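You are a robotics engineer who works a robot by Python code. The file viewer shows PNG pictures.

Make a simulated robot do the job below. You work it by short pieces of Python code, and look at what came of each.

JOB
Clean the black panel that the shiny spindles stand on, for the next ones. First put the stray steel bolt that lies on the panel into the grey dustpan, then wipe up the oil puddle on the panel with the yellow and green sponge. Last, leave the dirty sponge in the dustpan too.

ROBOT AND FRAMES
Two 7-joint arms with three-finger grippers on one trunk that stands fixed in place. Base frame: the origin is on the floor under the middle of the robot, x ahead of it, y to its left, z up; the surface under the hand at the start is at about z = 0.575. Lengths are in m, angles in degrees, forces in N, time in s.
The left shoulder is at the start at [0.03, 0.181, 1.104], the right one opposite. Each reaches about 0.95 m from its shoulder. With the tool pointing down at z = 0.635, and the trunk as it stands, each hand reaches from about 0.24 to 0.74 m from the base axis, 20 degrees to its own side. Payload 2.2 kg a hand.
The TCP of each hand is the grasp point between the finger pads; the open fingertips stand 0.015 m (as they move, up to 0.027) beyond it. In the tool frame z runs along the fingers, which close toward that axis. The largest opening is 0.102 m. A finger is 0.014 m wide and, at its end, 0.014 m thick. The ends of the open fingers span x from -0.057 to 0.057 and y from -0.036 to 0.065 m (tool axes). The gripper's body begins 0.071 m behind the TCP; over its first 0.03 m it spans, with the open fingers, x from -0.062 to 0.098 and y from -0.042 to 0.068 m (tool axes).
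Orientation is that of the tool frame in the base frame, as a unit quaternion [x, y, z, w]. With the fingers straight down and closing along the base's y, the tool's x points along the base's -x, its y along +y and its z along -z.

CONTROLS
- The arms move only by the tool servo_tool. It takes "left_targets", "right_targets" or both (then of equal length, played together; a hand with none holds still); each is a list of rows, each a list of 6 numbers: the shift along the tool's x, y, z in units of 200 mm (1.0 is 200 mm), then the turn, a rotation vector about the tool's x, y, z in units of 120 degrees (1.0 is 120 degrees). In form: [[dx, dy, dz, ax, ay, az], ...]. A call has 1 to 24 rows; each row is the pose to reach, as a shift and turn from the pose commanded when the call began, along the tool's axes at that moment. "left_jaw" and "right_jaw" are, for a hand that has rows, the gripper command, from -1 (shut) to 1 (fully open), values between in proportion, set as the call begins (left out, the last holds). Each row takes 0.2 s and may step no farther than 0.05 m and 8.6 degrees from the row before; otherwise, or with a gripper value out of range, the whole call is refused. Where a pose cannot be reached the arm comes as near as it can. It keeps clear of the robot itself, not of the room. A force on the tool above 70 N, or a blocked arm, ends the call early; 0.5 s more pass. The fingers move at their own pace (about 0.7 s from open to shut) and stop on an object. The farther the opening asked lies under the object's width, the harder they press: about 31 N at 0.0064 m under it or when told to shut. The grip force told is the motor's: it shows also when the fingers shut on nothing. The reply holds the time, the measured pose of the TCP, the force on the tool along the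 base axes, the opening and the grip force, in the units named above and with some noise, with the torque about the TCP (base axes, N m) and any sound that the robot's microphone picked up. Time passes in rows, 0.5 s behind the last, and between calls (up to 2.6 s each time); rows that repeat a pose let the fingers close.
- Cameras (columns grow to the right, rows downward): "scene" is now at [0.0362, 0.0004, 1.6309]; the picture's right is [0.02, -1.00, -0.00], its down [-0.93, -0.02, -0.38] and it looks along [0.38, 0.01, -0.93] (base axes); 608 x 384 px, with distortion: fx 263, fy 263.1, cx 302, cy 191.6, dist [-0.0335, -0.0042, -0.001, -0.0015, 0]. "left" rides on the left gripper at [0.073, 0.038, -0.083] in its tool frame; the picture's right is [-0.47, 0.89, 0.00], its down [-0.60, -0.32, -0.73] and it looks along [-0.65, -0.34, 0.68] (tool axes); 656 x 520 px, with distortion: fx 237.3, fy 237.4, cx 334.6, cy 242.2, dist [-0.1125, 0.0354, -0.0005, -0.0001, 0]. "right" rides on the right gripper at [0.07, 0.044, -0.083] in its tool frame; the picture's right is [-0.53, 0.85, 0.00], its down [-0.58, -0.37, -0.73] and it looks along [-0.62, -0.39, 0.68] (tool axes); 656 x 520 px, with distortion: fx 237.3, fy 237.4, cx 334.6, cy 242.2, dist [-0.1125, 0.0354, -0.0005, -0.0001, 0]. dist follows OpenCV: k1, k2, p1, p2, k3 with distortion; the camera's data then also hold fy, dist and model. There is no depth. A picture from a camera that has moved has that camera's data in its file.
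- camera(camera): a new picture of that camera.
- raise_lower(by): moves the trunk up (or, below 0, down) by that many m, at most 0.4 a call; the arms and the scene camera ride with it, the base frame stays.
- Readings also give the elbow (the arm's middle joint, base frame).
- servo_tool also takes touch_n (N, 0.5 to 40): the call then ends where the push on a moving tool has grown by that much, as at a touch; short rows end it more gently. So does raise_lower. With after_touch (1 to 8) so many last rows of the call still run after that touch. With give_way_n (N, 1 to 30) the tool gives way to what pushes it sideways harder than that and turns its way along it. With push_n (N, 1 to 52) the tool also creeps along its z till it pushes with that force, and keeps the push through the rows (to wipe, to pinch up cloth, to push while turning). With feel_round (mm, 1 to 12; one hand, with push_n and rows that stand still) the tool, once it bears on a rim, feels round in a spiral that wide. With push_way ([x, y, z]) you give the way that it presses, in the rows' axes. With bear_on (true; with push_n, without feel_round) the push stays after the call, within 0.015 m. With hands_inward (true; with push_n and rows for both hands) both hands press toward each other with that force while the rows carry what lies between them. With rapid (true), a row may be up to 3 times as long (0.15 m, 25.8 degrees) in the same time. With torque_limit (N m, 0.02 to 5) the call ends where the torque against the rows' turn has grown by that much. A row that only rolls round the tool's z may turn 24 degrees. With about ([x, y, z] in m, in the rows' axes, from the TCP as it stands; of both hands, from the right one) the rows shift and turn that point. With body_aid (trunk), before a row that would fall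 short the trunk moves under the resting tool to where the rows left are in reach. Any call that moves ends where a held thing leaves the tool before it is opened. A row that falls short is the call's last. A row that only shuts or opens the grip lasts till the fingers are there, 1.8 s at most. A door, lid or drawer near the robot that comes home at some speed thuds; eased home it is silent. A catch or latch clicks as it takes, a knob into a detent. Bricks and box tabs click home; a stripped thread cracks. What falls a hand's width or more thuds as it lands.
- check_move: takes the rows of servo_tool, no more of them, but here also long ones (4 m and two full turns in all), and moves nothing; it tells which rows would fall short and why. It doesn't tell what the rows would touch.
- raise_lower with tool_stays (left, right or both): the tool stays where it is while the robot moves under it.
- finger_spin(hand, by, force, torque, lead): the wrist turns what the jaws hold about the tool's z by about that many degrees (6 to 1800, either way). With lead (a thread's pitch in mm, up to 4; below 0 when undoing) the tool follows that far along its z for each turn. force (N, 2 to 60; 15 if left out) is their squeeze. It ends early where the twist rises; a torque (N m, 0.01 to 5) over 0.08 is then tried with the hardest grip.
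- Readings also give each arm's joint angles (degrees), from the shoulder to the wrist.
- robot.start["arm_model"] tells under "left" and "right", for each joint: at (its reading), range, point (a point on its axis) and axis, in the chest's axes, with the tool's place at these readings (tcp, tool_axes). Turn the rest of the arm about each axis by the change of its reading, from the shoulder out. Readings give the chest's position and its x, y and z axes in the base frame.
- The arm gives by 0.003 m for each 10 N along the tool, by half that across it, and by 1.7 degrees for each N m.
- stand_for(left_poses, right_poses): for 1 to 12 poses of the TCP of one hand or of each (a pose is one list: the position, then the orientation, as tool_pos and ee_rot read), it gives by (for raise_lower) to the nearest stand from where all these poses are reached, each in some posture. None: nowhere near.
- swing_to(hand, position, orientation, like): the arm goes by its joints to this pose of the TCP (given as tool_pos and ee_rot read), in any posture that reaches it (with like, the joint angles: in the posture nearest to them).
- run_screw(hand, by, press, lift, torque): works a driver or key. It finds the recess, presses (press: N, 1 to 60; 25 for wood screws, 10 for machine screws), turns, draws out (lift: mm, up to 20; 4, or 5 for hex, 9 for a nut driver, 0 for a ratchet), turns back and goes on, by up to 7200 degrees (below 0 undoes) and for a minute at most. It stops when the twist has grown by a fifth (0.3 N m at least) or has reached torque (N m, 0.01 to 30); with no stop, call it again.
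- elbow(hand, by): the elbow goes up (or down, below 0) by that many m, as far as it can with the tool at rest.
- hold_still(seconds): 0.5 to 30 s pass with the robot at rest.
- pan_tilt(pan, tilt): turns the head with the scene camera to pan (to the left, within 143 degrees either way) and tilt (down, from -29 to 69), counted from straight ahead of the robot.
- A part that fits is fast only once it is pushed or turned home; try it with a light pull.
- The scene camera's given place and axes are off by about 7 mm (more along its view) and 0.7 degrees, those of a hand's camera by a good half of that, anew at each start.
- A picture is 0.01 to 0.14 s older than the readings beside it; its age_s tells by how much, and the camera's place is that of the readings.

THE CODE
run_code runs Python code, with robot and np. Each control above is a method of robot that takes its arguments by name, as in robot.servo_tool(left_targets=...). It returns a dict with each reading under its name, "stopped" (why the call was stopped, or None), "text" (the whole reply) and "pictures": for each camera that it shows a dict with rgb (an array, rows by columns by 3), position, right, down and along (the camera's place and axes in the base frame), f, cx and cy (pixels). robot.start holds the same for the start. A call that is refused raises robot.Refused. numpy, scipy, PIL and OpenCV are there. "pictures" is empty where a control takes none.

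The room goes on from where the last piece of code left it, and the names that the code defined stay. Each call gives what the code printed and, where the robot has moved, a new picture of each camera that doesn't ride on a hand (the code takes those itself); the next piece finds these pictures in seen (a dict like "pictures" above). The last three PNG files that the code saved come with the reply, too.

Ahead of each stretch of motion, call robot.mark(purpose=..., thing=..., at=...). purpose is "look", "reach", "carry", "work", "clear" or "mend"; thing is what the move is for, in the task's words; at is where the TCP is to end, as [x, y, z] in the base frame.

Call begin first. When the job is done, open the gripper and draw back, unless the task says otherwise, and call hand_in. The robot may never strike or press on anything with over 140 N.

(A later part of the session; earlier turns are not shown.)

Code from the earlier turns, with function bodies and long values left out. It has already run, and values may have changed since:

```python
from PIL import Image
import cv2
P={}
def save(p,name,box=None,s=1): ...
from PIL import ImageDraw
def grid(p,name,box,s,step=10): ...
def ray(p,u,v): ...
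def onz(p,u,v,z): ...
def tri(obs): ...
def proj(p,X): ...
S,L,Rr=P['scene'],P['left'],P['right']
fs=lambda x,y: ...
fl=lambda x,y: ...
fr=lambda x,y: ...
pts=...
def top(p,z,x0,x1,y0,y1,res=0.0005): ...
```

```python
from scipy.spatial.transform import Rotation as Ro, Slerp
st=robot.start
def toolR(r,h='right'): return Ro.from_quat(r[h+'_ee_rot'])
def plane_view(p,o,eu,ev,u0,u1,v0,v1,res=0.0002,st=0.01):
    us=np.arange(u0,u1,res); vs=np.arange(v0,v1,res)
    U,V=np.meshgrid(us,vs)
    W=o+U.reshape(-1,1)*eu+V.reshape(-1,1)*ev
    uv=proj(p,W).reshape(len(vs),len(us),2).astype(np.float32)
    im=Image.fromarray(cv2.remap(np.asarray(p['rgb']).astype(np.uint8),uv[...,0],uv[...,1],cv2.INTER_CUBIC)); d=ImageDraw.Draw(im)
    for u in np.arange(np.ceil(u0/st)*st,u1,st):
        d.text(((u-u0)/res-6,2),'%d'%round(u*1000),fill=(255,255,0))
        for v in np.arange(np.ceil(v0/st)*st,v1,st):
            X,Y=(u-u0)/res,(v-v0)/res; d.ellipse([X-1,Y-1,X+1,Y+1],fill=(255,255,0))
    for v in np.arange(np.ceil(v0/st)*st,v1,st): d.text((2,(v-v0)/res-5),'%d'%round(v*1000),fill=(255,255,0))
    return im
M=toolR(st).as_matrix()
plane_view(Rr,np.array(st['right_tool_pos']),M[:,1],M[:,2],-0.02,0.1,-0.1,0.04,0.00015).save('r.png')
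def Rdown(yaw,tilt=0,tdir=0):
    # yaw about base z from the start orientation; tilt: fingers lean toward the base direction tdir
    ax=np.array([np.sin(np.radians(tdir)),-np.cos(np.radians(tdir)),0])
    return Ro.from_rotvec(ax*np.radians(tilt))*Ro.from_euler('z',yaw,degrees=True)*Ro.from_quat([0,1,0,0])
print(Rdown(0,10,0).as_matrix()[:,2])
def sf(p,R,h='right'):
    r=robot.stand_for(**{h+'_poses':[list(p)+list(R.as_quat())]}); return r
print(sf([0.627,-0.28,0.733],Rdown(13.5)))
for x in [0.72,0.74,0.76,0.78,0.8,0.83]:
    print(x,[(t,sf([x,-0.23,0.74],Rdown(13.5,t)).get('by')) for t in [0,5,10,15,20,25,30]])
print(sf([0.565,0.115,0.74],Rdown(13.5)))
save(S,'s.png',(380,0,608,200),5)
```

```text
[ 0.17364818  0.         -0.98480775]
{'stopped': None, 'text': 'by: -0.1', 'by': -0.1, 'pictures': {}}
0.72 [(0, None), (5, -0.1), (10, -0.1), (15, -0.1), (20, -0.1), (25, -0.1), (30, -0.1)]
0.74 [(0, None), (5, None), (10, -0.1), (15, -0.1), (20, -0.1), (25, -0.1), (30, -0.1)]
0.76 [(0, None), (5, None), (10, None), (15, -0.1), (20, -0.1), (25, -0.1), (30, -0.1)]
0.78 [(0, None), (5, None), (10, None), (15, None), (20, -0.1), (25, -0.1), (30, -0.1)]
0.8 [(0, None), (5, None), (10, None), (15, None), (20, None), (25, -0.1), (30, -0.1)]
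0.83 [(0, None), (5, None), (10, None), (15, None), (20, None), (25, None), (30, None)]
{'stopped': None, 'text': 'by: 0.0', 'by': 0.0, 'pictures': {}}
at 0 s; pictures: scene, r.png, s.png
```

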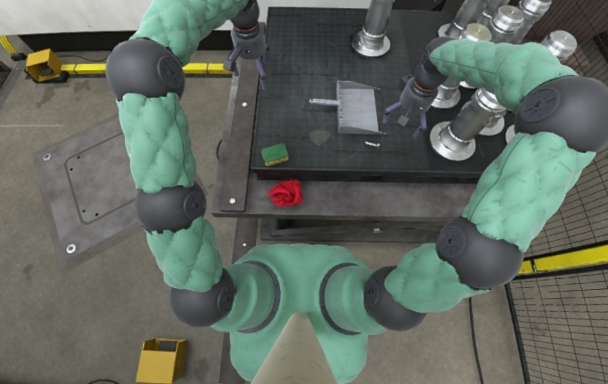

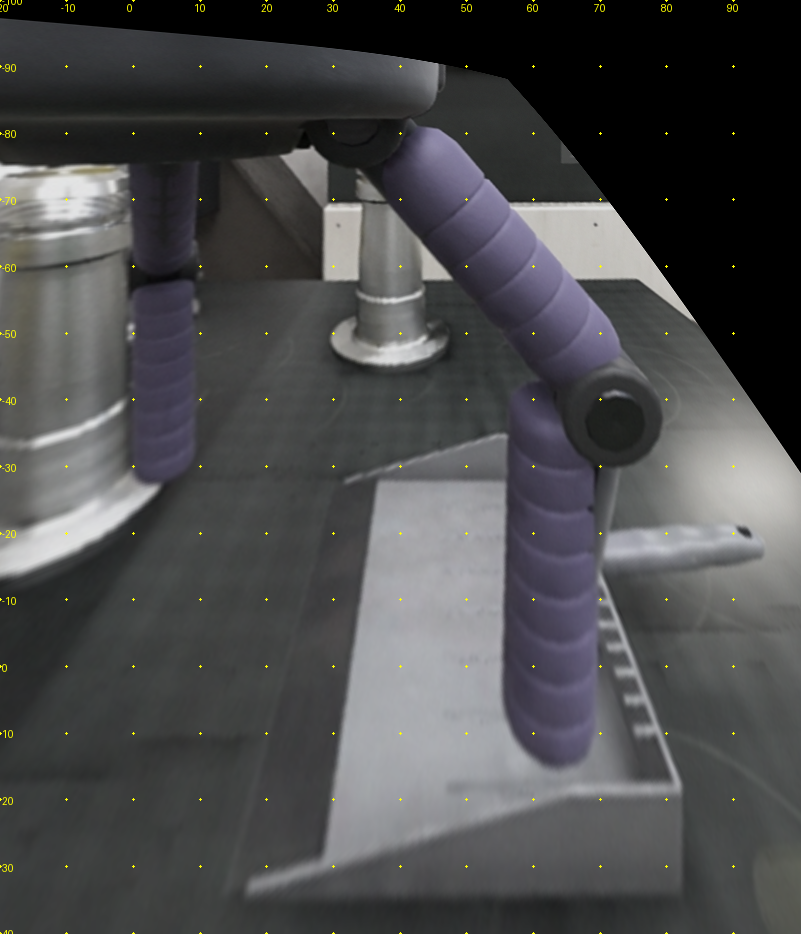

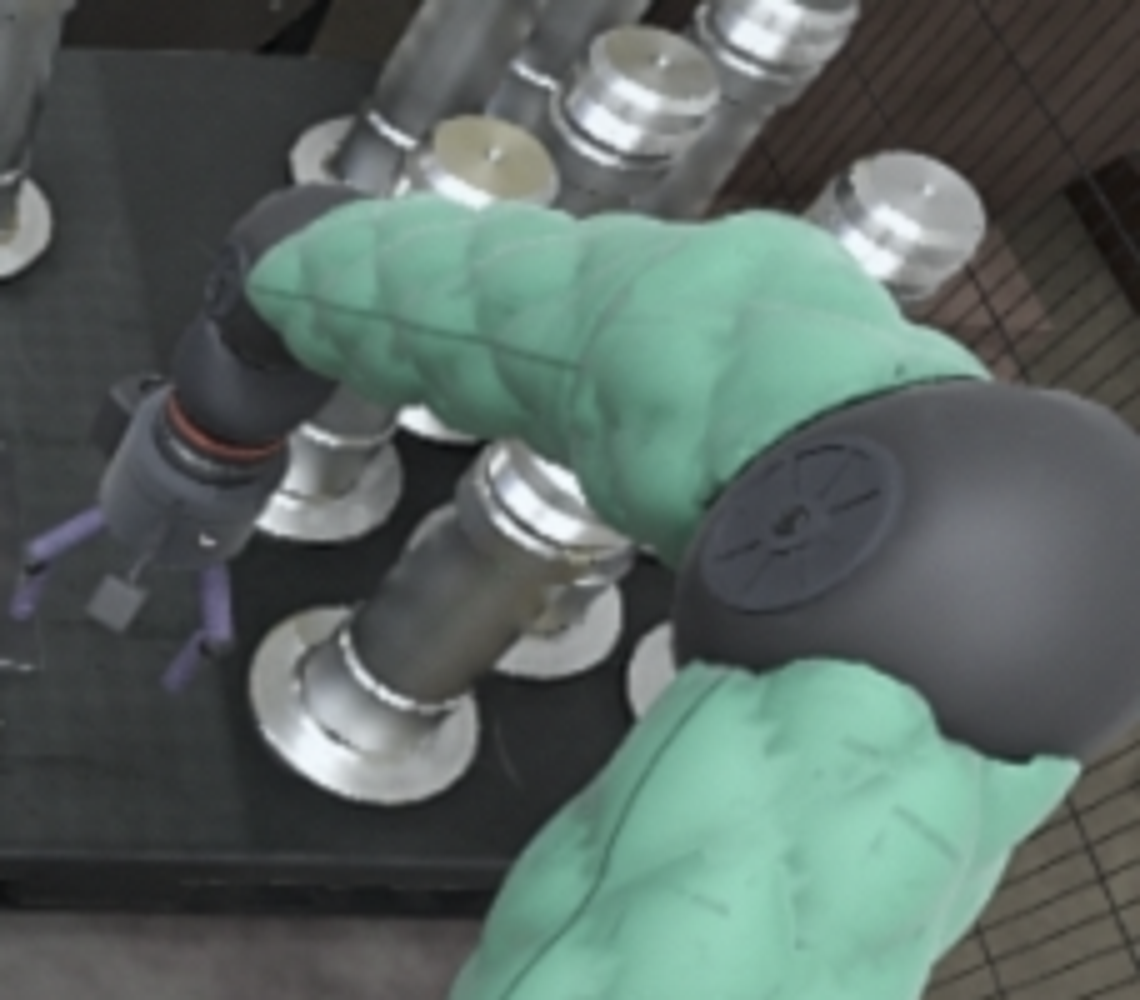

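```python
CMD={h:(np.array(st[h+'_tool_pos']),Ro.from_quat(st[h+'_ee_rot'])) for h in ['left','right']}
def rows_of(h,poses):
    p0,R0=CMD[h]
    return [list(R0.inv().apply(np.array(p)-p0)/0.2)+list(np.degrees((R0.inv()*R).as_rotvec())/120) for p,R in poses]
for name,ps in {
 'bolt':[([0.62,-0.277,0.80],Rdown(13.5)),([0.62,-0.277,0.73],Rdown(13.5))],
 'pan bolt':[([0.62,-0.277,0.80],Rdown(13.5)),([0.79,-0.22,0.80],Rdown(25,25)),([0.80,-0.22,0.738],Rdown(25,25))],
 'pan sponge':[([0.62,-0.277,0.80],Rdown(13.5)),([0.74,-0.225,0.82],Rdown(0,10)),([0.74,-0.225,0.745],Rdown(0,10))],
 'sponge':[([0.62,-0.277,0.80],Rdown(13.5)),([0.565,0.12,0.82],Rdown(19)),([0.565,0.12,0.74],Rdown(19))],
}.items():
    print(name,robot.check_move(right_targets=rows_of('right',ps))['text'],'\n')
for t in [20,30,35,40,45]:
    print('left',t,sf([0.73,-0.21,0.76],Rdown(0,t,-29),'left')['text'])
allp=[([0.62,-0.277,0.73],Rdown(13.5)),([0.80,-0.22,0.738],Rdown(25,25)),([0.745,-0.225,0.745],Rdown(0,10)),([0.745,-0.225,0.82],Rdown(0,10)),([0.565,0.12,0.74],Rdown(19)),([0.67,0.03,0.735],Rdown(0)),([0.68,-0.07,0.735],Rdown(0))]
for p,R in allp: print(p,sf(p,R)['text'])
print(robot.stand_for(right_poses=[list(p)+list(R.as_quat()) for p,R in allp])['text'])
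```

```text
bolt every row is in reach 

pan bolt every row is in reach 

pan sponge every row is in reach 

sponge right hand would fall short: row 2, 3 (row 2: the arm would meet the other arm; short by 0.046 m and 1.0 degrees; another posture of the arm reaches the last pose; with body_aid the robot looks for a place from which the rows are in reach) 

left 20 by: None
left 30 by: -0.1
left 35 by: -0.1
left 40 by: -0.1
left 45 by: -0.1
[0.62, -0.277, 0.73] by: -0.1
[0.8, -0.22, 0.738] by: -0.1
[0.745, -0.225, 0.745] by: -0.1
[0.745, -0.225, 0.82] by: 0.0
[0.565, 0.12, 0.74] by: 0.0
[0.67, 0.03, 0.735] by: -0.1
[0.68, -0.07, 0.735] by: -0.1
by: None
at 0 s; pictures: scene
```

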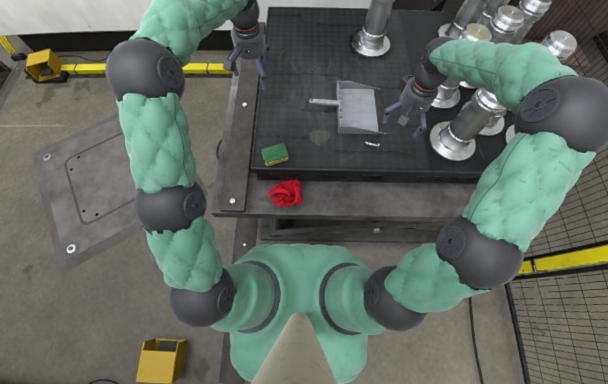

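```python
from scipy.optimize import least_squares
AM=st['arm_model']
def fk(h,q,chest):
    m=AM[h]; T=np.eye(3); t=np.zeros(3); J=[]
    for a,pt,d in zip(m['axis'],m['point'],np.array(q)-m['at']):
        pt=np.array(pt); J.append(T@pt+t)
        Rj=Ro.from_rotvec(np.array(a)/np.linalg.norm(a)*np.radians(d)).as_matrix()
        t=t+T@(pt-Rj@pt); T=T@Rj
    C=np.array(st['chest axes']).T
    return C@(T@np.array(m['tcp'])+t)+chest, Ro.from_matrix(C@T@np.array(m['tool_axes']).T), np.array(J)@C.T+chest
def ik(h,p,R,chest,q0):
    rg=np.array(AM[h]['range'])
    def f(q):
        pp,RR,_=fk(h,q,chest); return np.r_[(pp-p)*1000,np.degrees((RR*R.inv()).as_rotvec())*4,(q-q0)*0.003]
    s=least_squares(f,np.clip(q0,rg[:,0]+.1,rg[:,1]-.1),bounds=(rg[:,0],rg[:,1])); return s.x.round(0),round(float(np.linalg.norm(s.fun[:6])),1)
ch=np.array(st['chest position'])
for dz in [0,-0.1]:
    print('dz',dz)
    for p,R in allp: print(p,ik('right',np.array(p),R,ch+[0,0,dz],np.array(AM['right']['at'])))
Lp=([0.52,0.36,1.047],CMD['left'][1])
for name,ps in {
 'sponge':[([0.62,-0.277,0.80],Rdown(13.5)),([0.565,0.12,0.82],Rdown(19)),([0.565,0.12,0.74],Rdown(19))],
 'wipe':[([0.62,-0.277,0.80],Rdown(13.5)),([0.565,0.12,0.74],Rdown(19)),([0.67,0.03,0.735],Rdown(0)),([0.68,-0.07,0.735],Rdown(0)),([0.70,-0.06,0.735],Rdown(0)),([0.72,-0.06,0.735],Rdown(0))],
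}.items():
    print(name,robot.check_move(right_targets=rows_of('right',ps),left_targets=rows_of('left',[Lp]*len(ps)))['text'],'\n')
```

```text
dz 0
[0.62, -0.277, 0.73] (array([ 13.,  57.,  15.,  66., -30.,  42.,  -4.]), 0.0)
[0.8, -0.22, 0.738] (array([  8.,  78.,   4.,  43., -30.,  30., -14.]), 0.0)
[0.745, -0.225, 0.745] (array([  7.,  75.,   4.,  45., -26.,  46.,   7.]), 0.0)
[0.745, -0.225, 0.82] (array([  5.,  66.,   5.,  49., -25.,  50.,   7.]), 0.0)
[0.565, 0.12, 0.74] (array([-24.,  70.,  17.,  60., -26.,  45.,  26.]), 0.0)
[0.67, 0.03, 0.735] (array([-13.,  82.,   6.,  44., -24.,  56.,  28.]), 0.0)
[0.68, -0.07, 0.735] (array([ -5.,  75.,   8.,  49., -26.,  52.,  22.]), 0.0)
dz -0.1
[0.62, -0.277, 0.73] (array([ 10.,  46.,  14.,  72., -27.,  48.,  -5.]), 0.0)
[0.8, -0.22, 0.738] (array([  5.,  66.,   5.,  50., -29.,  35., -14.]), 0.0)
[0.745, -0.225, 0.745] (array([  4.,  64.,   5.,  50., -24.,  52.,   7.]), 0.0)
[0.745, -0.225, 0.82] (array([  2.,  59.,   3.,  51., -23.,  58.,   7.]), 0.0)
[0.565, 0.12, 0.74] (array([-27.,  59.,  16.,  66., -23.,  51.,  24.]), 0.0)
[0.67, 0.03, 0.735] (array([-16.,  71.,   6.,  50., -22.,  61.,  28.]), 0.0)
[0.68, -0.07, 0.735] (array([ -8.,  64.,   8.,  55., -24.,  58.,  22.]), 0.0)
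sponge every row is in reach 

wipe every row is in reach
at 0 s; pictures: scene
```

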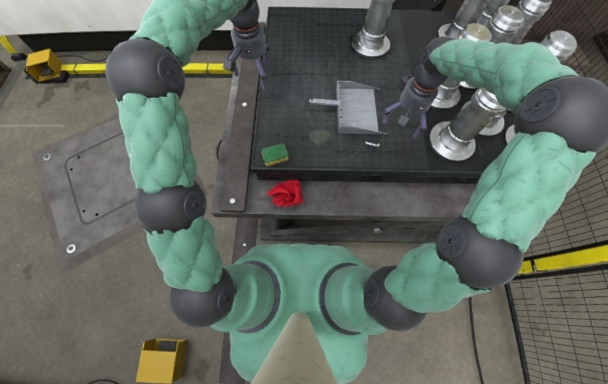

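```python
def jaw(w): return float(np.clip(2*w/0.101-1,-1,1))
def bez(C,s):
    C=[np.array(c,float) for c in C]
    while len(C)>1: C=[a*(1-s)+b*s for a,b in zip(C[:-1],C[1:])]
    return C[0]
def path(h,ctrl,R1=None,step=0.04,n=None,rot=(0,1),start=None):
    p0,R0=start or CMD[h]; R1=R0 if R1 is None else R1
    C=[p0]+list(ctrl); ss=np.linspace(0,1,300); Q=np.array([bez(C,s) for s in ss])
    d=np.r_[0,np.cumsum(np.linalg.norm(np.diff(Q,axis=0),axis=1))]+ss*1e-9
    ang=np.degrees((R0.inv()*R1).magnitude())/(rot[1]-rot[0])
    n=n or int(max(2,np.ceil(1.35*d[-1]/step),np.ceil(1.35*ang/8)))
    tt=np.linspace(0,1,400); v=np.clip(np.minimum(tt,1-tt)/0.25,0,1); pr=np.cumsum(v); pr/=pr[-1]
    sl=Slerp([0,1],Ro.concatenate([R0,R1])); out=[]
    for i in range(1,n+1):
        f=float(np.interp(i/n,tt,pr)); s=np.interp(f*d[-1],d,ss)
        out.append((bez(C,s),sl(np.clip((f-rot[0])/(rot[1]-rot[0]),0,1))))
    return out
def go(right=None,left=None,**kw):
    global last
    a={}
    if right: a['right_targets']=rows_of('right',right)
    if left: a['left_targets']=rows_of('left',left)
    r=robot.servo_tool(**a,**kw); last=r
    for h,ps in (('right',right),('left',left)):
        if ps:
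            if r['stopped'] or 'push_n' in kw: CMD[h]=(np.array(r[h+'_tool_pos']),Ro.from_quat(r[h+'_ee_rot']))
            else: CMD[h]=(np.array(ps[-1][0],float),ps[-1][1])
    print(r['text']); return r
def cam(c): return robot.camera(camera=c)['pictures'][c]
robot.mark(purpose='reach',thing='stray steel bolt',at=[0.620,-0.275,0.734])
r=go(right=path('right',[[0.615,-0.277,0.90],[0.620,-0.275,0.785]],Rdown(15)),right_jaw=jaw(0.044))
R1=cam('right'); L1=cam('left')
save(R1,'r.png',s=2); grid(L1,'l.png',(60,100,260,280),5)
top(R1,0.712,0.54,0.72,-0.37,-0.19,0.0002).save('t.png')
```

```text
clock: 3.0
left_tool_pos: [0.65, 0.1444, 1.0472]
left_ee_rot: [0.0, 1.0, 0.002, 0.0]
left_ft_force: [-1.2, 0.2, -0.4]
left_moment: [-0.03, 0.0, -0.06]
left_grip_width: 0.1002
left_grip_force: 0.0
left_joint angles: [-8.7, 45.2, -3.0, 69.5, -20.9, 72.5, 15.8]
left_elbow: [0.3121, 0.2256, 1.3492]
right_tool_pos: [0.6205, -0.2762, 0.7876]
right_ee_rot: [-0.129, 0.992, -0.003, 0.001]
right_ft_force: [0.2, 0.7, -0.8]
right_moment: [0.01, -0.04, -0.03]
right_grip_width: 0.0419
right_grip_force: 0.1
right_joint angles: [11.1, 48.3, 16.4, 70.3, -29.2, 44.3, -5.1]
right_elbow: [0.3493, -0.2972, 1.2416]
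right joints allow a turn about the tool's z of: [180.0, -160.0]
trunk travel left (down, up): [-0.188, 0.352]
chest position: [0.0042, -0.001, 1.1025]
chest axes: [[1.0, 0.0, -0.004], [0.0, 1.0, 0.0005], [0.004, -0.0005, 1.0]]
head pan, tilt: [1.3, 67.7]
at 3 s; pictures: scene, r.png, l.png, t.png
```

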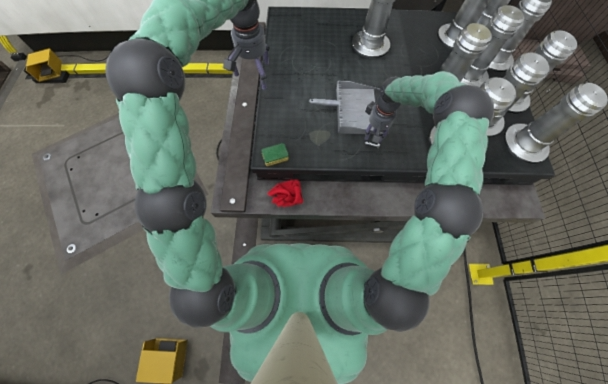

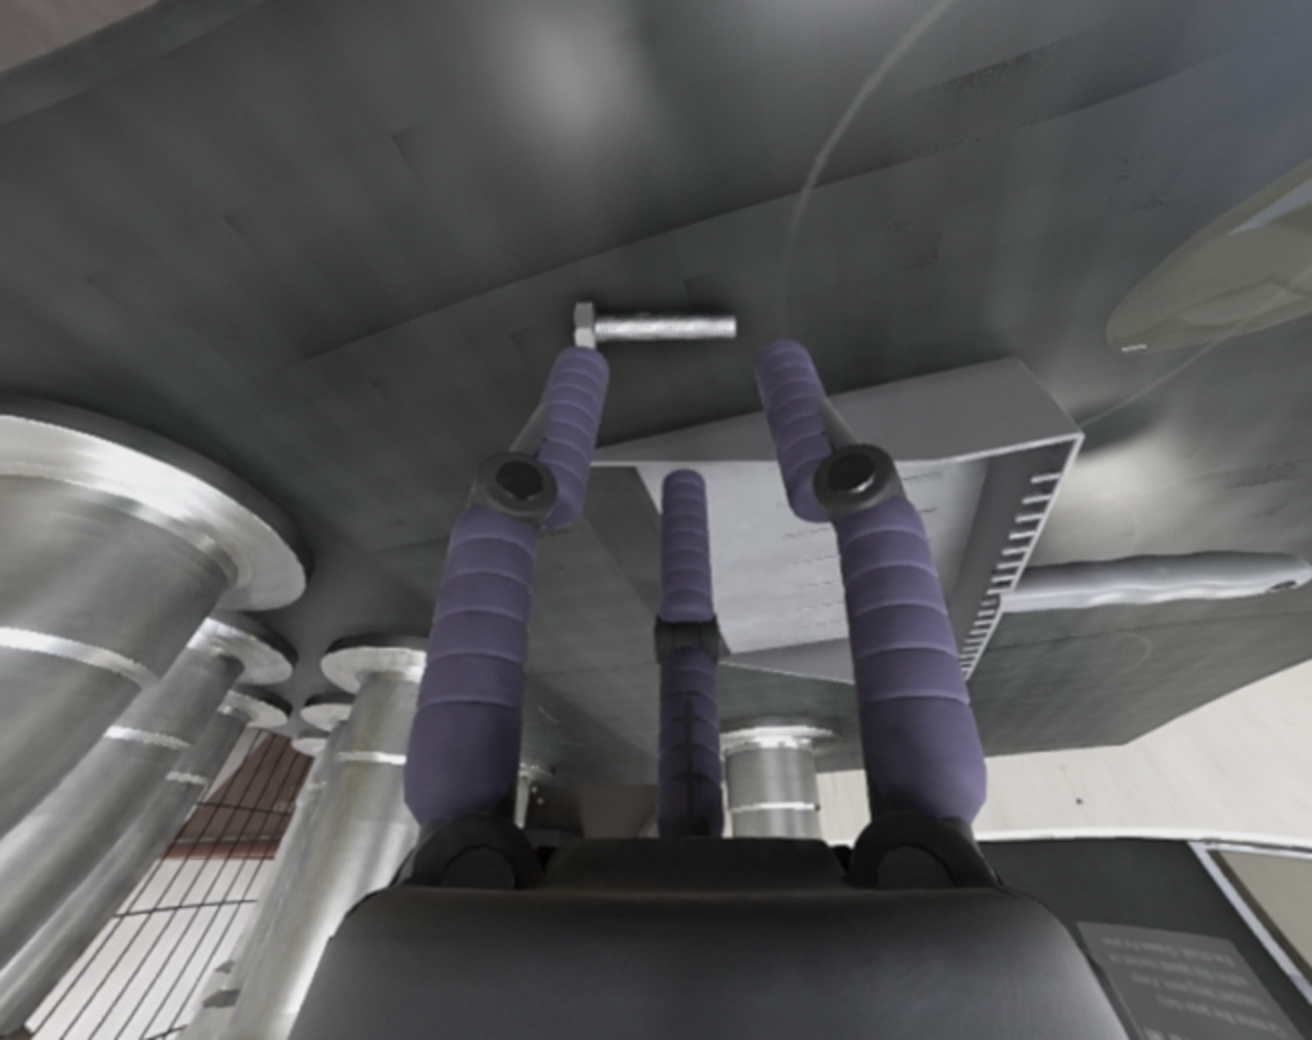

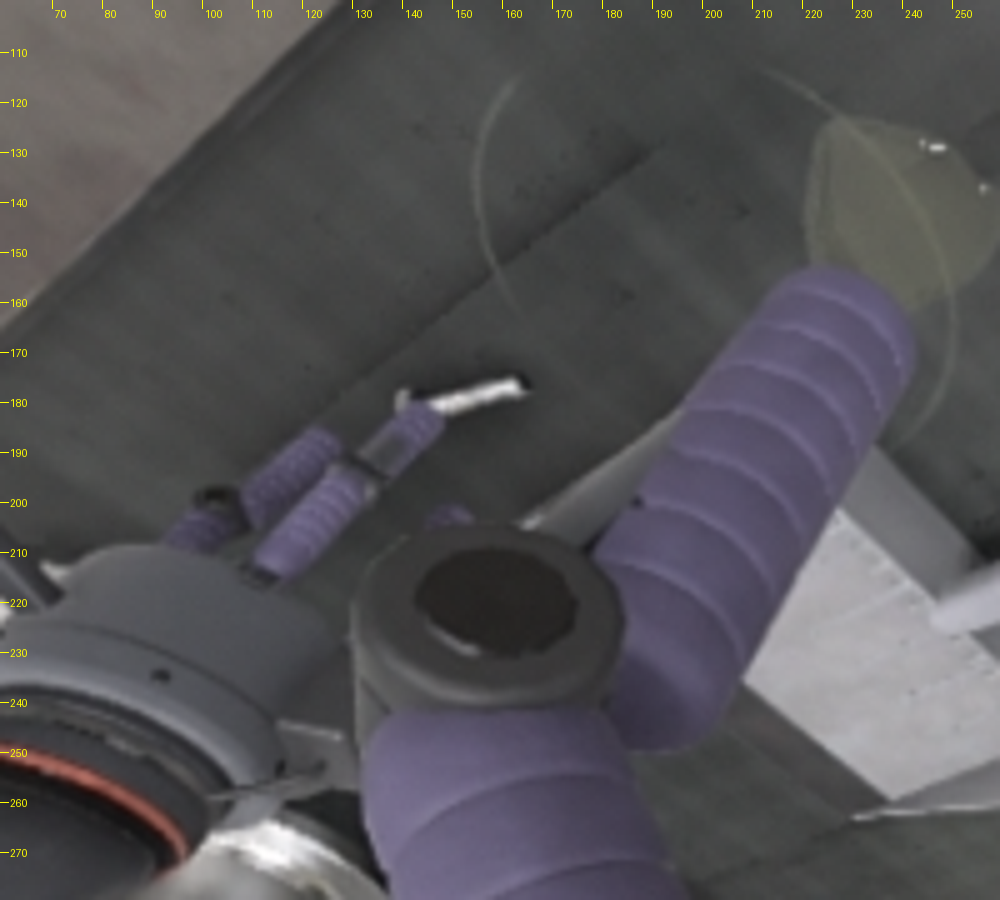

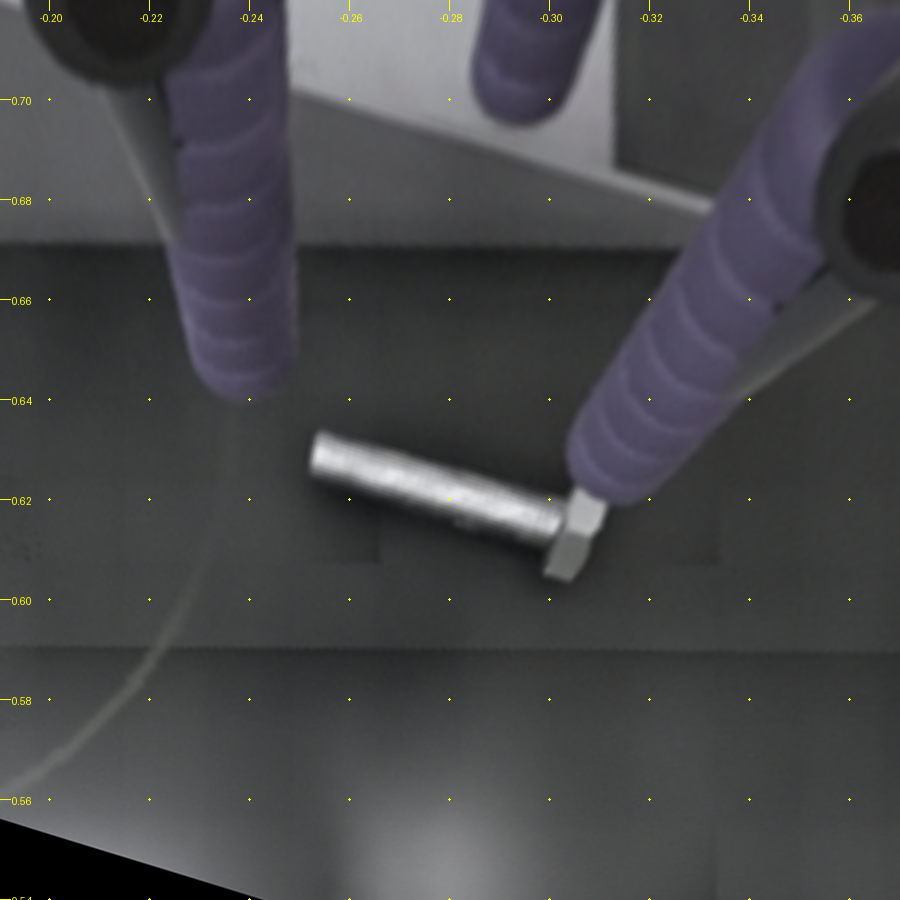

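```python
rr=robot.camera(camera='right'); R1=rr['pictures']['right']; print({k:v for k,v in rr.items() if k.startswith('right')})
def tips(r,w,ext):
    M=toolR(r); p=np.array(r['right_tool_pos']); Rr_=w/2+0.007
    return np.array([p+M.apply([Rr_*np.cos(a),Rr_*np.sin(a),ext]) for a in np.radians([90,210,330])])
def overlay(p,pts,box,s,name):
    im=Image.fromarray(np.asarray(p['rgb']).astype(np.uint8)).crop(box); im=im.resize((im.width*s,im.height*s),Image.BICUBIC); d=ImageDraw.Draw(im)
    for u,v in proj(p,np.array(pts)):
        X,Y=(u-box[0]+.5)*s,(v-box[1]+.5)*s; d.ellipse([X-3,Y-3,X+3,Y+3],outline=(255,0,0))
    im.save(name)
rr2=rr if 'right_tool_pos' in rr else last
overlay(R1,np.vstack([tips(rr2,0.0425,e) for e in [0.027,0.02,0,-0.02]]),(230,120,460,300),5,'r.png')
overlay(Rr,np.vstack([tips(st,0.101,e) for e in [0.015,0.008,-0.012,-0.032]]),(130,120,560,380),3,'r0.png')
print(tri([fr(302,555),(R1,736/2-.5,326/2-.5)]),tri([fl(175,884),(R1,736/2-.5,326/2-.5)]))
print(tri([fr(688,503),(R1,1016/2-.5,358/2-.5)]),tri([fr(763,572),(R1,1082/2-.5,435/2-.5)]))
```

```text
{}
(array([ 0.6362, -0.2519,  0.7006]), [0.0007, 0.0007]) (array([ 0.6305, -0.252 ,  0.7079]), [0.001, 0.001])
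(array([ 0.6783, -0.1435,  0.7063]), [0.0002, 0.0002]) (array([ 0.6806, -0.1428,  0.7523]), [0.0006, 0.0006])
at 3 s; pictures: r.png, r0.png
```

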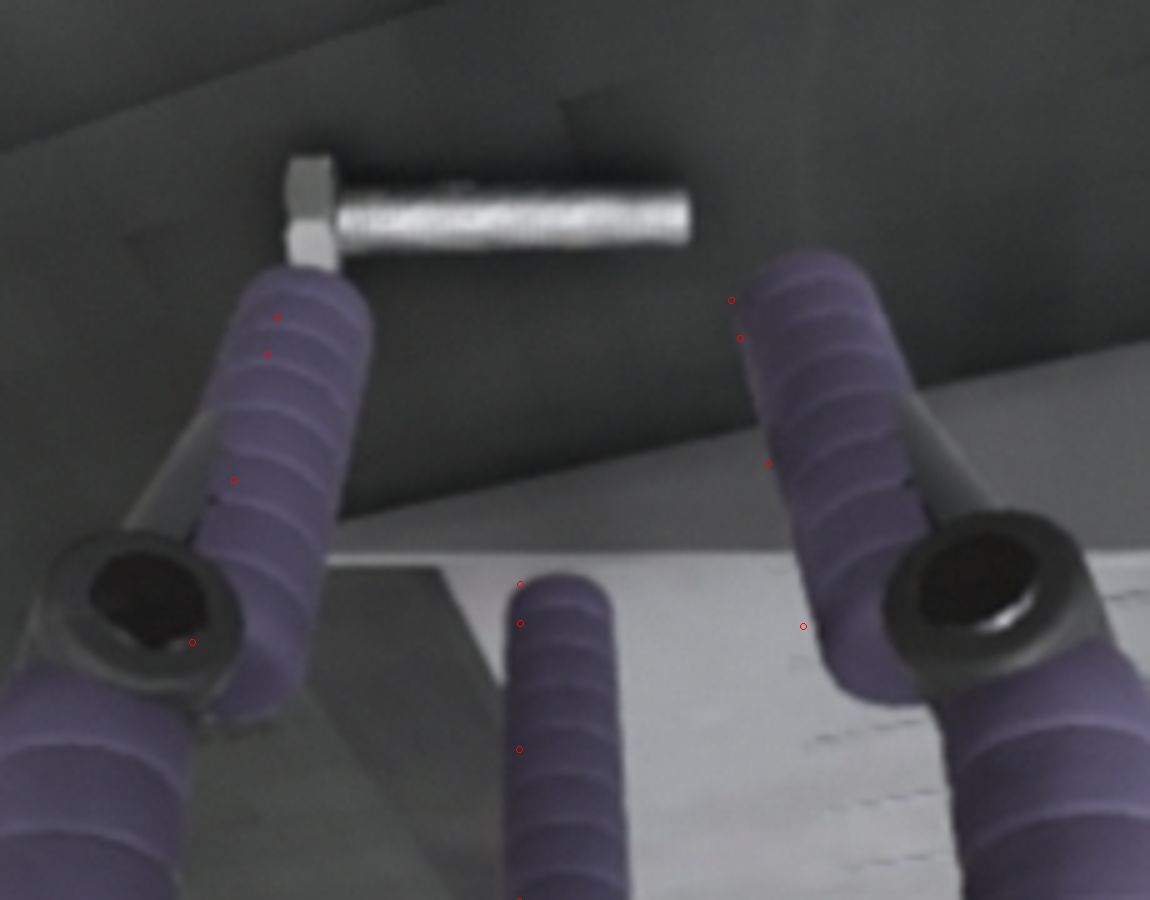

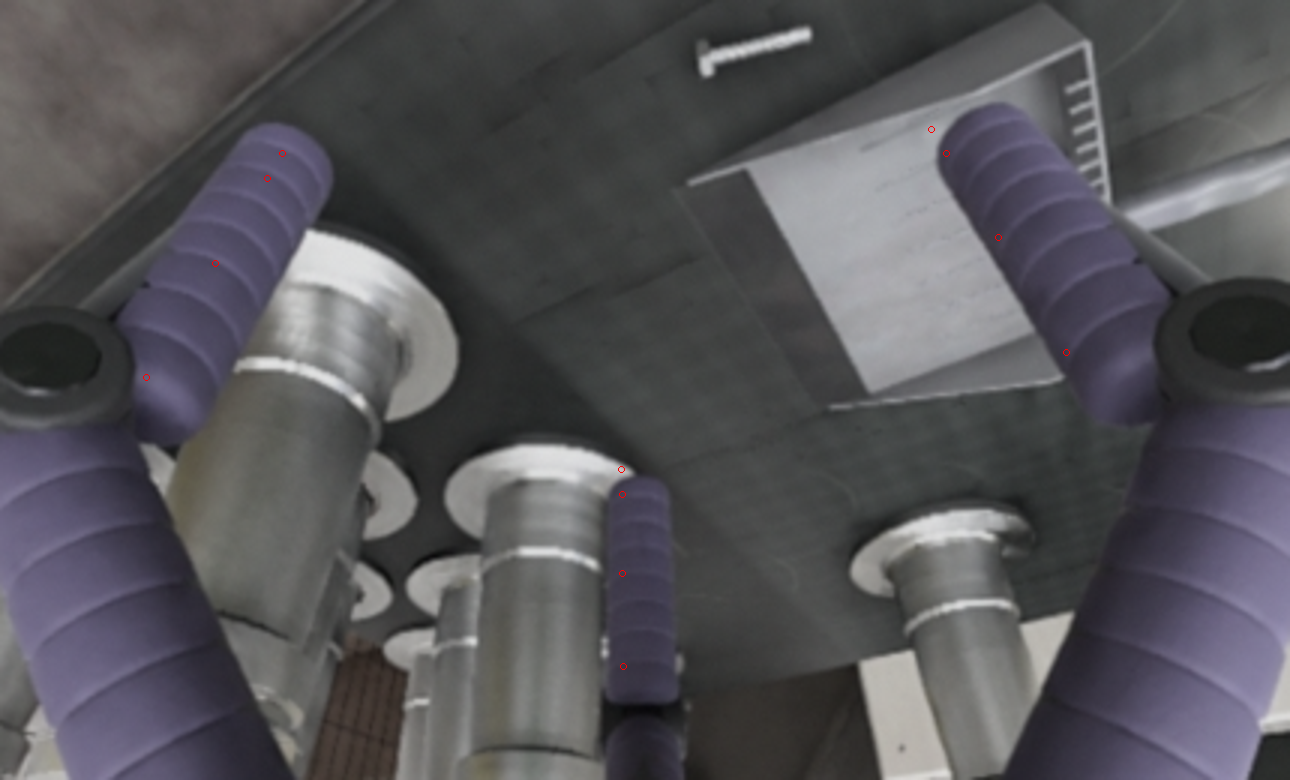

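```python
def corr(p,x):
    q=dict(p); B=np.stack([p['right'],p['down'],p['along']],1)
    B2=B@Ro.from_rotvec(np.radians(x[3:6])).as_matrix()
    q['position']=np.array(p['position'])+B@(x[:3]/1000); q['right'],q['down'],q['along']=B2.T; return q
o1=np.array([[810,315],[559,625],[305,333]])/5+[230-.5,120-.5]
o0=np.array([[992,155],[639,505],[279,175]])/3+[130-.5,120-.5]
pre=last
def res(x):
    a=proj(corr(R1,x),tips(pre,0.0419+2*x[6]/1000,0.0198+x[7]/1000))-o1
    b=proj(corr(Rr,x),tips(st,0.0995+2*x[6]/1000,0.0085+x[7]/1000+x[8]/1000))-o0
    return np.r_[a.ravel(),b.ravel()/1.3,x[:3]/3,x[3:6]/0.4,x[6]/1.5,x[7]/1.5,x[8]/1]
s=least_squares(res,np.zeros(9)); XR=s.x; print(XR.round(2),s.fun.round(1))
R1c=corr(R1,XR); R0c=corr(Rr,XR)
frc=lambda x,y:(R0c,)+fr(x,y)[1:]
print('tip',tri([frc(302,555),(R1c,736/2-.5,326/2-.5)]),tri([fl(175,884),(R1c,736/2-.5,326/2-.5)]))
print('pan corner',tri([frc(688,503),(R1c,1016/2-.5,358/2-.5)]),tri([frc(763,572),(R1c,1082/2-.5,435/2-.5)]))
for z in [0.704,0.708,0.712]:
    a=onz(R1c,230+690/5-.5,120+217/5-.5,z); b=onz(R1c,230+338/5-.5,120+220/5-.5,z+0.003); print(z,a.round(4),b.round(4),((a+b)/2).round(4),np.linalg.norm(a-b),np.degrees(np.arctan2(a[0]-b[0],a[1]-b[1])))
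```

```text
[-4.6   0.86  1.59 -0.06 -0.08 -0.22  1.66 -0.14 -2.49] [-1.3  1.4 -0.2 -0.  -1.4  0.8  1.1 -1.1  1.  -1.   1.1 -0.7 -1.5  0.3
  0.5 -0.2 -0.2 -0.6  1.1 -0.1 -2.5]
tip (array([ 0.6295, -0.2576,  0.7119]), [0.0001, 0.0001]) (array([ 0.6319, -0.2572,  0.7037]), [0.002, 0.002])
pan corner (array([ 0.6751, -0.1508,  0.7088]), [0.0003, 0.0003]) (array([ 0.6779, -0.1495,  0.7535]), [0.0002, 0.0002])
0.704 [ 0.6342 -0.258   0.704 ] [ 0.6173 -0.3086  0.707 ] [ 0.6258 -0.2833  0.7055] 0.053421306163357926 18.412153777822514
0.708 [ 0.6319 -0.2579  0.708 ] [ 0.6154 -0.3072  0.711 ] [ 0.6237 -0.2825  0.7095] 0.05212316157378989 18.456224836318412
0.712 [ 0.6297 -0.2578  0.712 ] [ 0.6136 -0.3059  0.715 ] [ 0.6216 -0.2818  0.7135] 0.050825156808734465 18.502554723932853
at 3 s; pictures: none, as the robot has not moved
```

```python
robot.mark(purpose='reach',thing='stray steel bolt',at=[0.618,-0.281,0.735])
Rg=Rdown(16.5)
ps=[([0.619,-0.278,0.777],Rdown(15.7)),([0.618,-0.2805,0.765],Rg),([0.618,-0.2805,0.752],Rg),([0.618,-0.2805,0.745],Rg),([0.618,-0.2805,0.742],Rg)]+[([0.618,-0.2805,z],Rg) for z in np.arange(0.7405,0.724,-0.0013)]
r=go(right=ps,touch_n=3)
R2=cam('right'); save(R2,'r.png',(200,100,480,320),4)
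```

```text
clock: 6.0
left_tool_pos: [0.6501, 0.1445, 1.0471]
left_ee_rot: [0.0, 1.0, 0.002, 0.0]
left_ft_force: [0.2, -0.7, -0.4]
left_moment: [0.0, -0.02, 0.02]
left_grip_width: 0.1002
left_grip_force: 0.1
left_joint angles: [-8.7, 45.2, -3.0, 69.5, -20.9, 72.5, 15.7]
left_elbow: [0.3121, 0.2256, 1.3492]
right_tool_pos: [0.6179, -0.28, 0.7431]
right_ee_rot: [-0.144, 0.99, -0.001, 0.0]
right_ft_force: [0.3, 0.3, 0.2]
right_moment: [0.04, 0.01, -0.03]
right_grip_width: 0.0419
right_grip_force: 0.2
right_joint angles: [13.1, 52.8, 17.0, 67.5, -30.1, 41.9, -7.2]
right_elbow: [0.36, -0.302, 1.2097]
right joints allow a turn about the tool's z of: [180.0, -160.0]
trunk travel left (down, up): [-0.188, 0.352]
chest position: [0.0043, -0.001, 1.1024]
chest axes: [[1.0, 0.0, -0.0041], [0.0, 1.0, 0.0004], [0.0041, -0.0004, 1.0]]
head pan, tilt: [1.3, 67.7]
stopped in row 8 (right hand): the force on the tool changed by as much as was asked; the commanded pose now lies on the row's line, as far along as the tool got
at 6 s; pictures: scene, r.png
```

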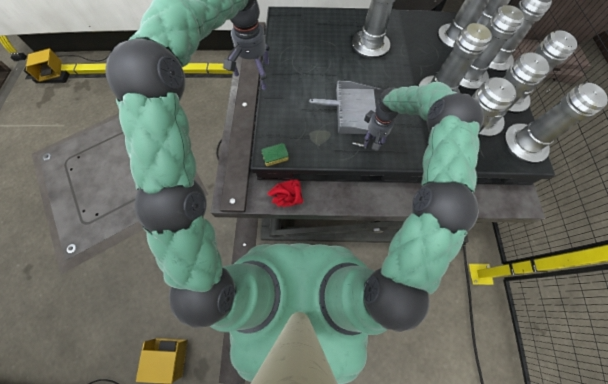

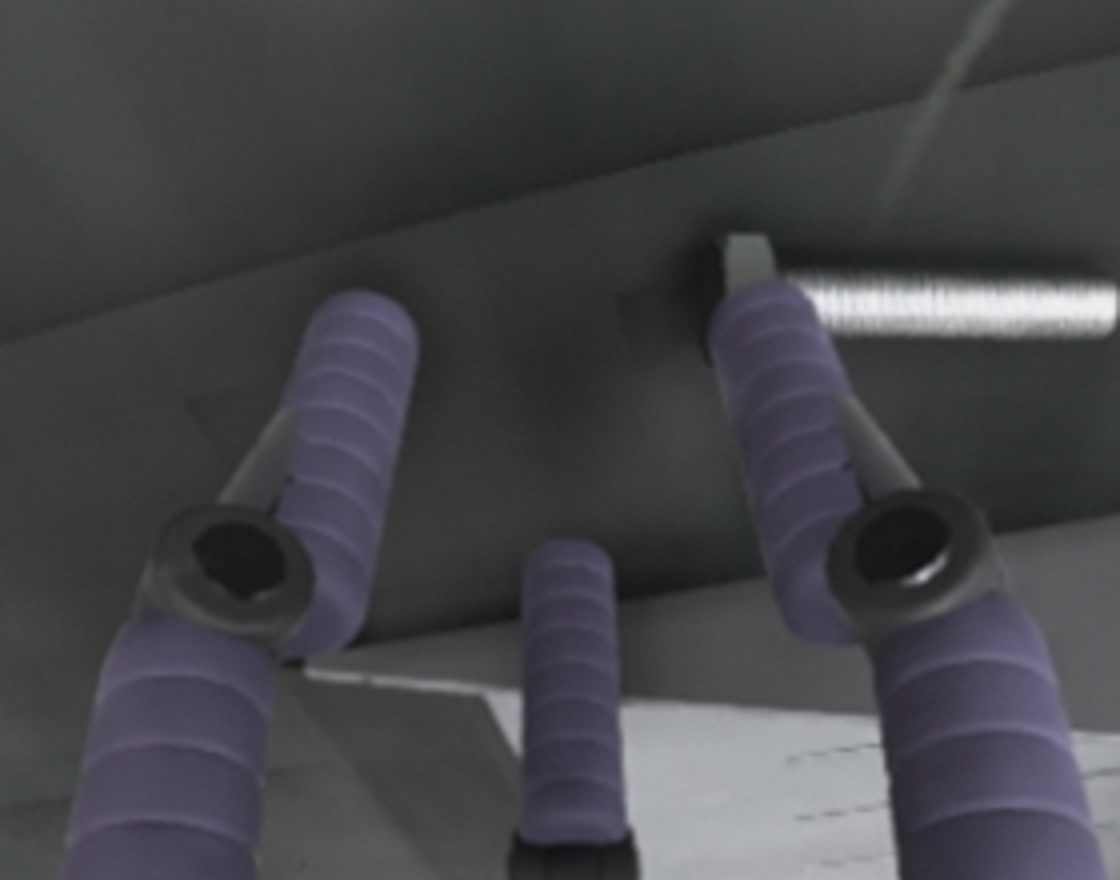

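```python
R2=cam('right'); R2c=corr(R2,XR); L2=cam('left'); pre2=last
save(R2,'r.png',s=2); grid(L2,'l.png',(80,120,240,240),7)
a=top(R2c,0.709,0.56,0.70,-0.34,-0.16,0.00025); b=top(R1c,0.709,0.56,0.70,-0.34,-0.16,0.00025)
im=Image.new('RGB',(a.width,a.height*2)); im.paste(a,(0,0)); im.paste(b,(0,a.height)); im.save('t.png')
print(tips(last,0.045,0.027))
```

```text
[[ 0.60950376 -0.25177588  0.71604169]
 [ 0.64659889 -0.2869141   0.71612188]
 [ 0.59762065 -0.30147027  0.71613659]]
at 6 s; pictures: r.png, l.png, t.png
```

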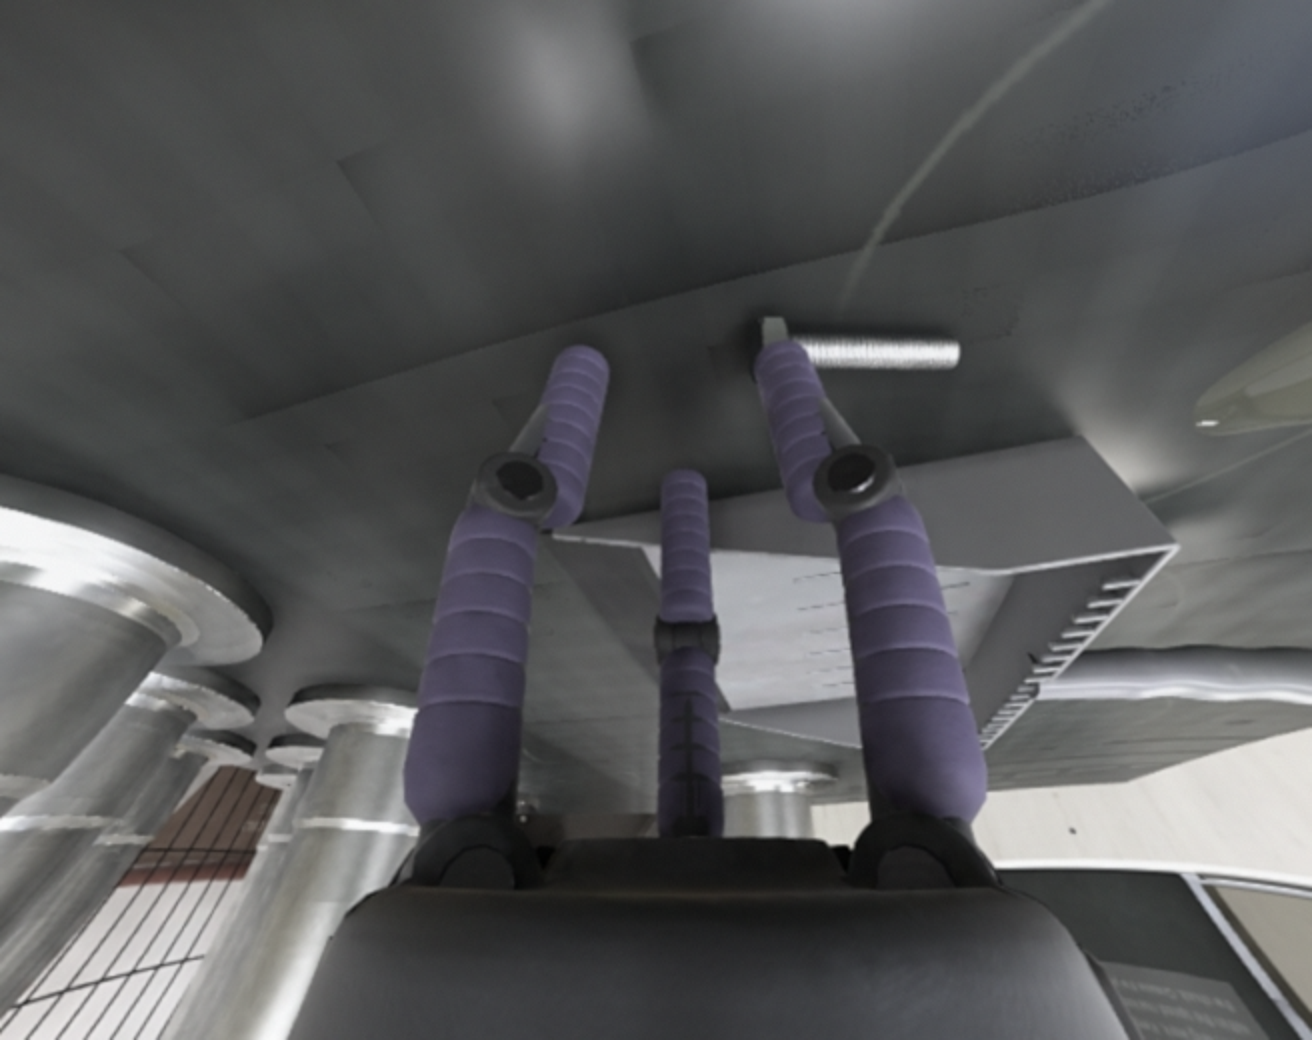

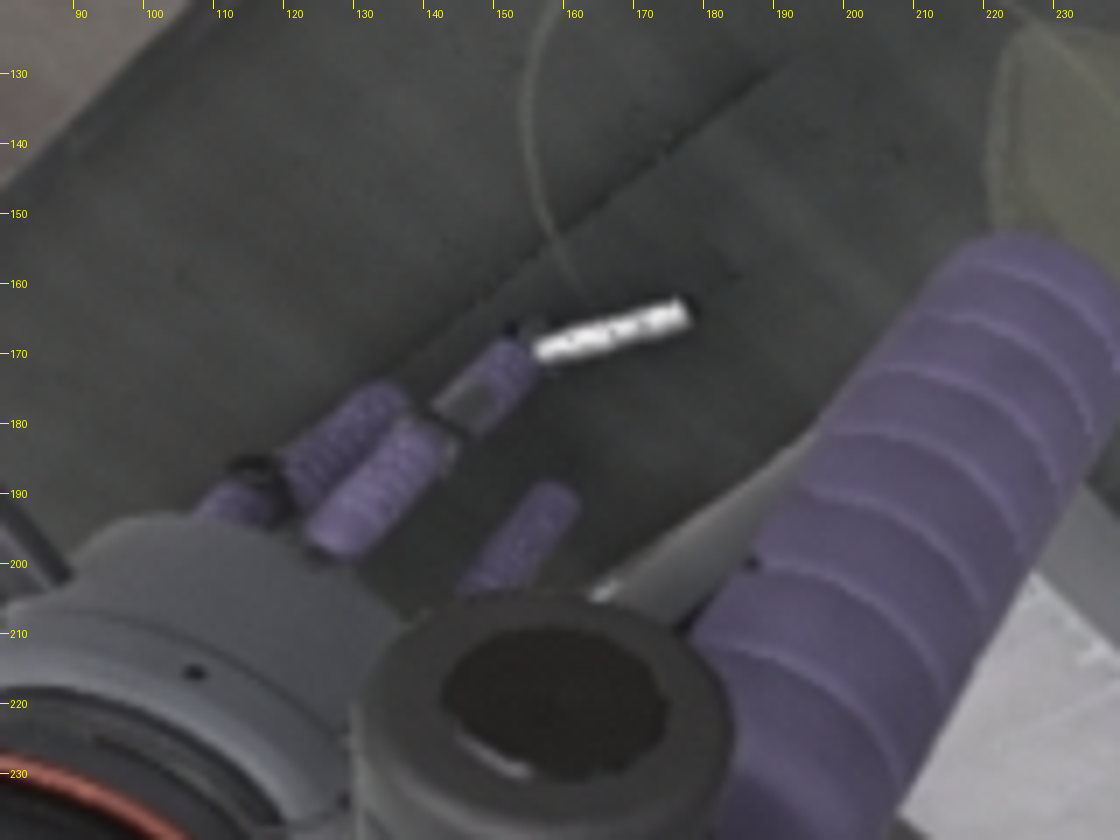

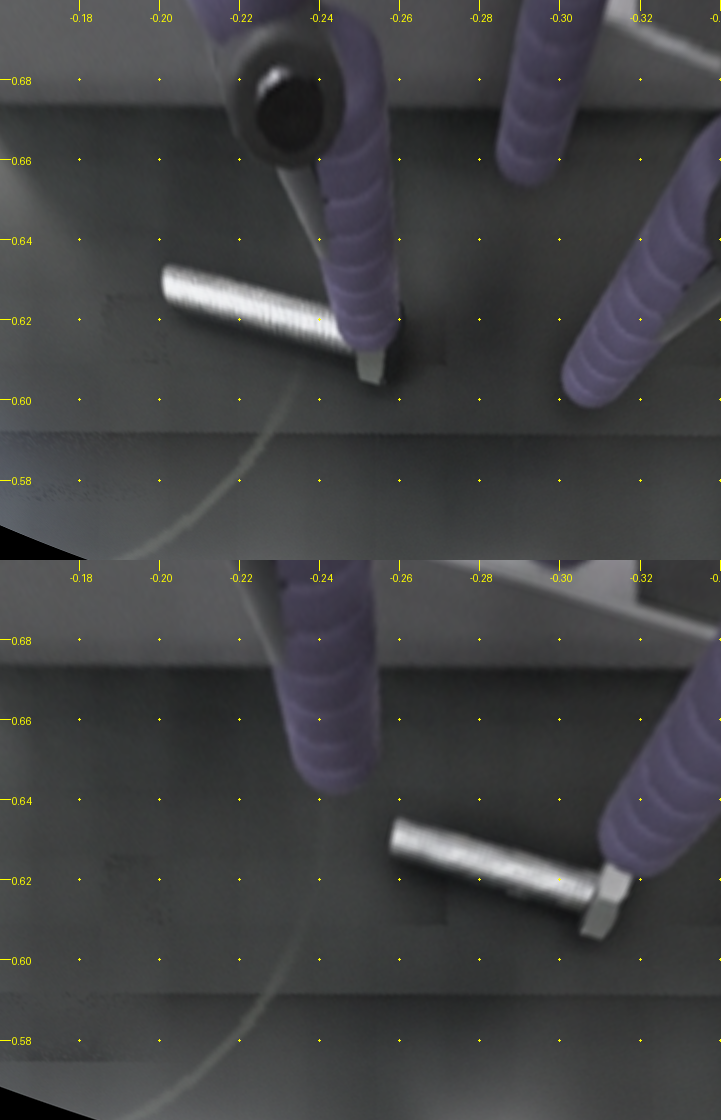

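```python
def res(x):
    a=proj(corr(Rr,x),tips(st,0.0419+2*x[6]/1000,0.0198+x[7]/1000))-o1
    b=proj(corr(Rr,x),tips(st,0.0995+2*x[6]/1000,0.0085+x[7]/1000+x[8]/1000))-o0
    return np.r_[a.ravel(),b.ravel()/1.3,x[:3]/3,x[3:6]/0.4,x[6]/1.5,x[7]/1.5,x[8]/1]
s=least_squares(res,np.zeros(9)); XR=s.x; print(XR.round(2),s.fun.round(1))
R0c,R1c,R2c=[corr(p,XR) for p in (Rr,R1,R2)]
print(R1['position'],R2['position'])
h2=lambda p,x,y:(p,x/2-.5,y/2-.5)
print('pan corner',tri([frc(688,503),h2(R1c,1016,358),h2(R2c,1082,435)]),tri([frc(763,572),h2(R1c,1082,435),h2(R2c,1177,546)]))
print('floor near',tri([frc(195,782),h2(R1c,637,467),h2(R2c,644,547)]))
print('floor far',tri([frc(401,1155),h2(R1c,732,653),h2(R2c,731,709)]))
def topa(p,z,x0,x1,y0,y1,res=0.0004):
    xs=np.arange(x1,x0,-res); ys=np.arange(y1,y0,-res); X,Y=np.meshgrid(xs,ys,indexing='ij')
    uv=proj(p,np.stack([X.ravel(),Y.ravel(),np.full(X.size,z)],1)).reshape(len(xs),len(ys),2).astype(np.float32)
    return cv2.remap(np.asarray(p['rgb']).astype(np.float32),uv[...,0],uv[...,1],cv2.INTER_LINEAR)
hp=lambda a:(lambda g:cv2.GaussianBlur(g,(0,0),1.5)-cv2.GaussianBlur(g,(0,0),6))(a.mean(2))
for z in np.arange(0.696,0.718,0.002):
    v=[hp(topa(p,z,0.53,0.60,-0.36,-0.14)).ravel() for p in (R0c,R1c,R2c)]
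    c=np.corrcoef(v); print(round(z,3),c[0,1].round(2),c[0,2].round(2),c[1,2].round(2))
grid(R2,'r.png',(360,140,500,210),9)
```

```text
[-4.02  0.22  3.2   0.03 -0.04 -0.2   1.   -0.5  -1.51] [-0.1  0.9  0.6 -0.2 -0.7  0.3 -0.2 -0.6  0.3 -0.6  0.1 -0.1 -1.3  0.1
  1.1  0.1 -0.1 -0.5  0.7 -0.3 -1.5]
[ 0.5406 -0.2487  0.8701] [ 0.5385 -0.2568  0.8276]
pan corner (array([ 0.6765, -0.1497,  0.706 ]), [0.0005, 0.0004, 0.0002]) (array([ 0.6782, -0.1493,  0.7525]), [0.0001, 0.0003, 0.0002])
floor near (array([ 0.6819, -0.3147,  0.7164]), [0.0025, 0.0005, 0.002])
floor far (array([ 0.9157, -0.3186,  0.7081]), [0.0006, 0.0003, 0.0009])
0.696 0.14 0.03 0.7
0.698 0.14 0.05 0.7
0.7 0.14 0.07 0.71
0.702 0.14 0.09 0.72
0.704 0.14 0.11 0.72
0.706 0.14 0.12 0.73
0.708 0.13 0.13 0.73
0.71 0.13 0.13 0.72
0.712 0.12 0.12 0.71
0.714 0.12 0.12 0.7
0.716 0.11 0.11 0.68
0.718 0.11 0.09 0.67
at 6 s; pictures: r.png
```

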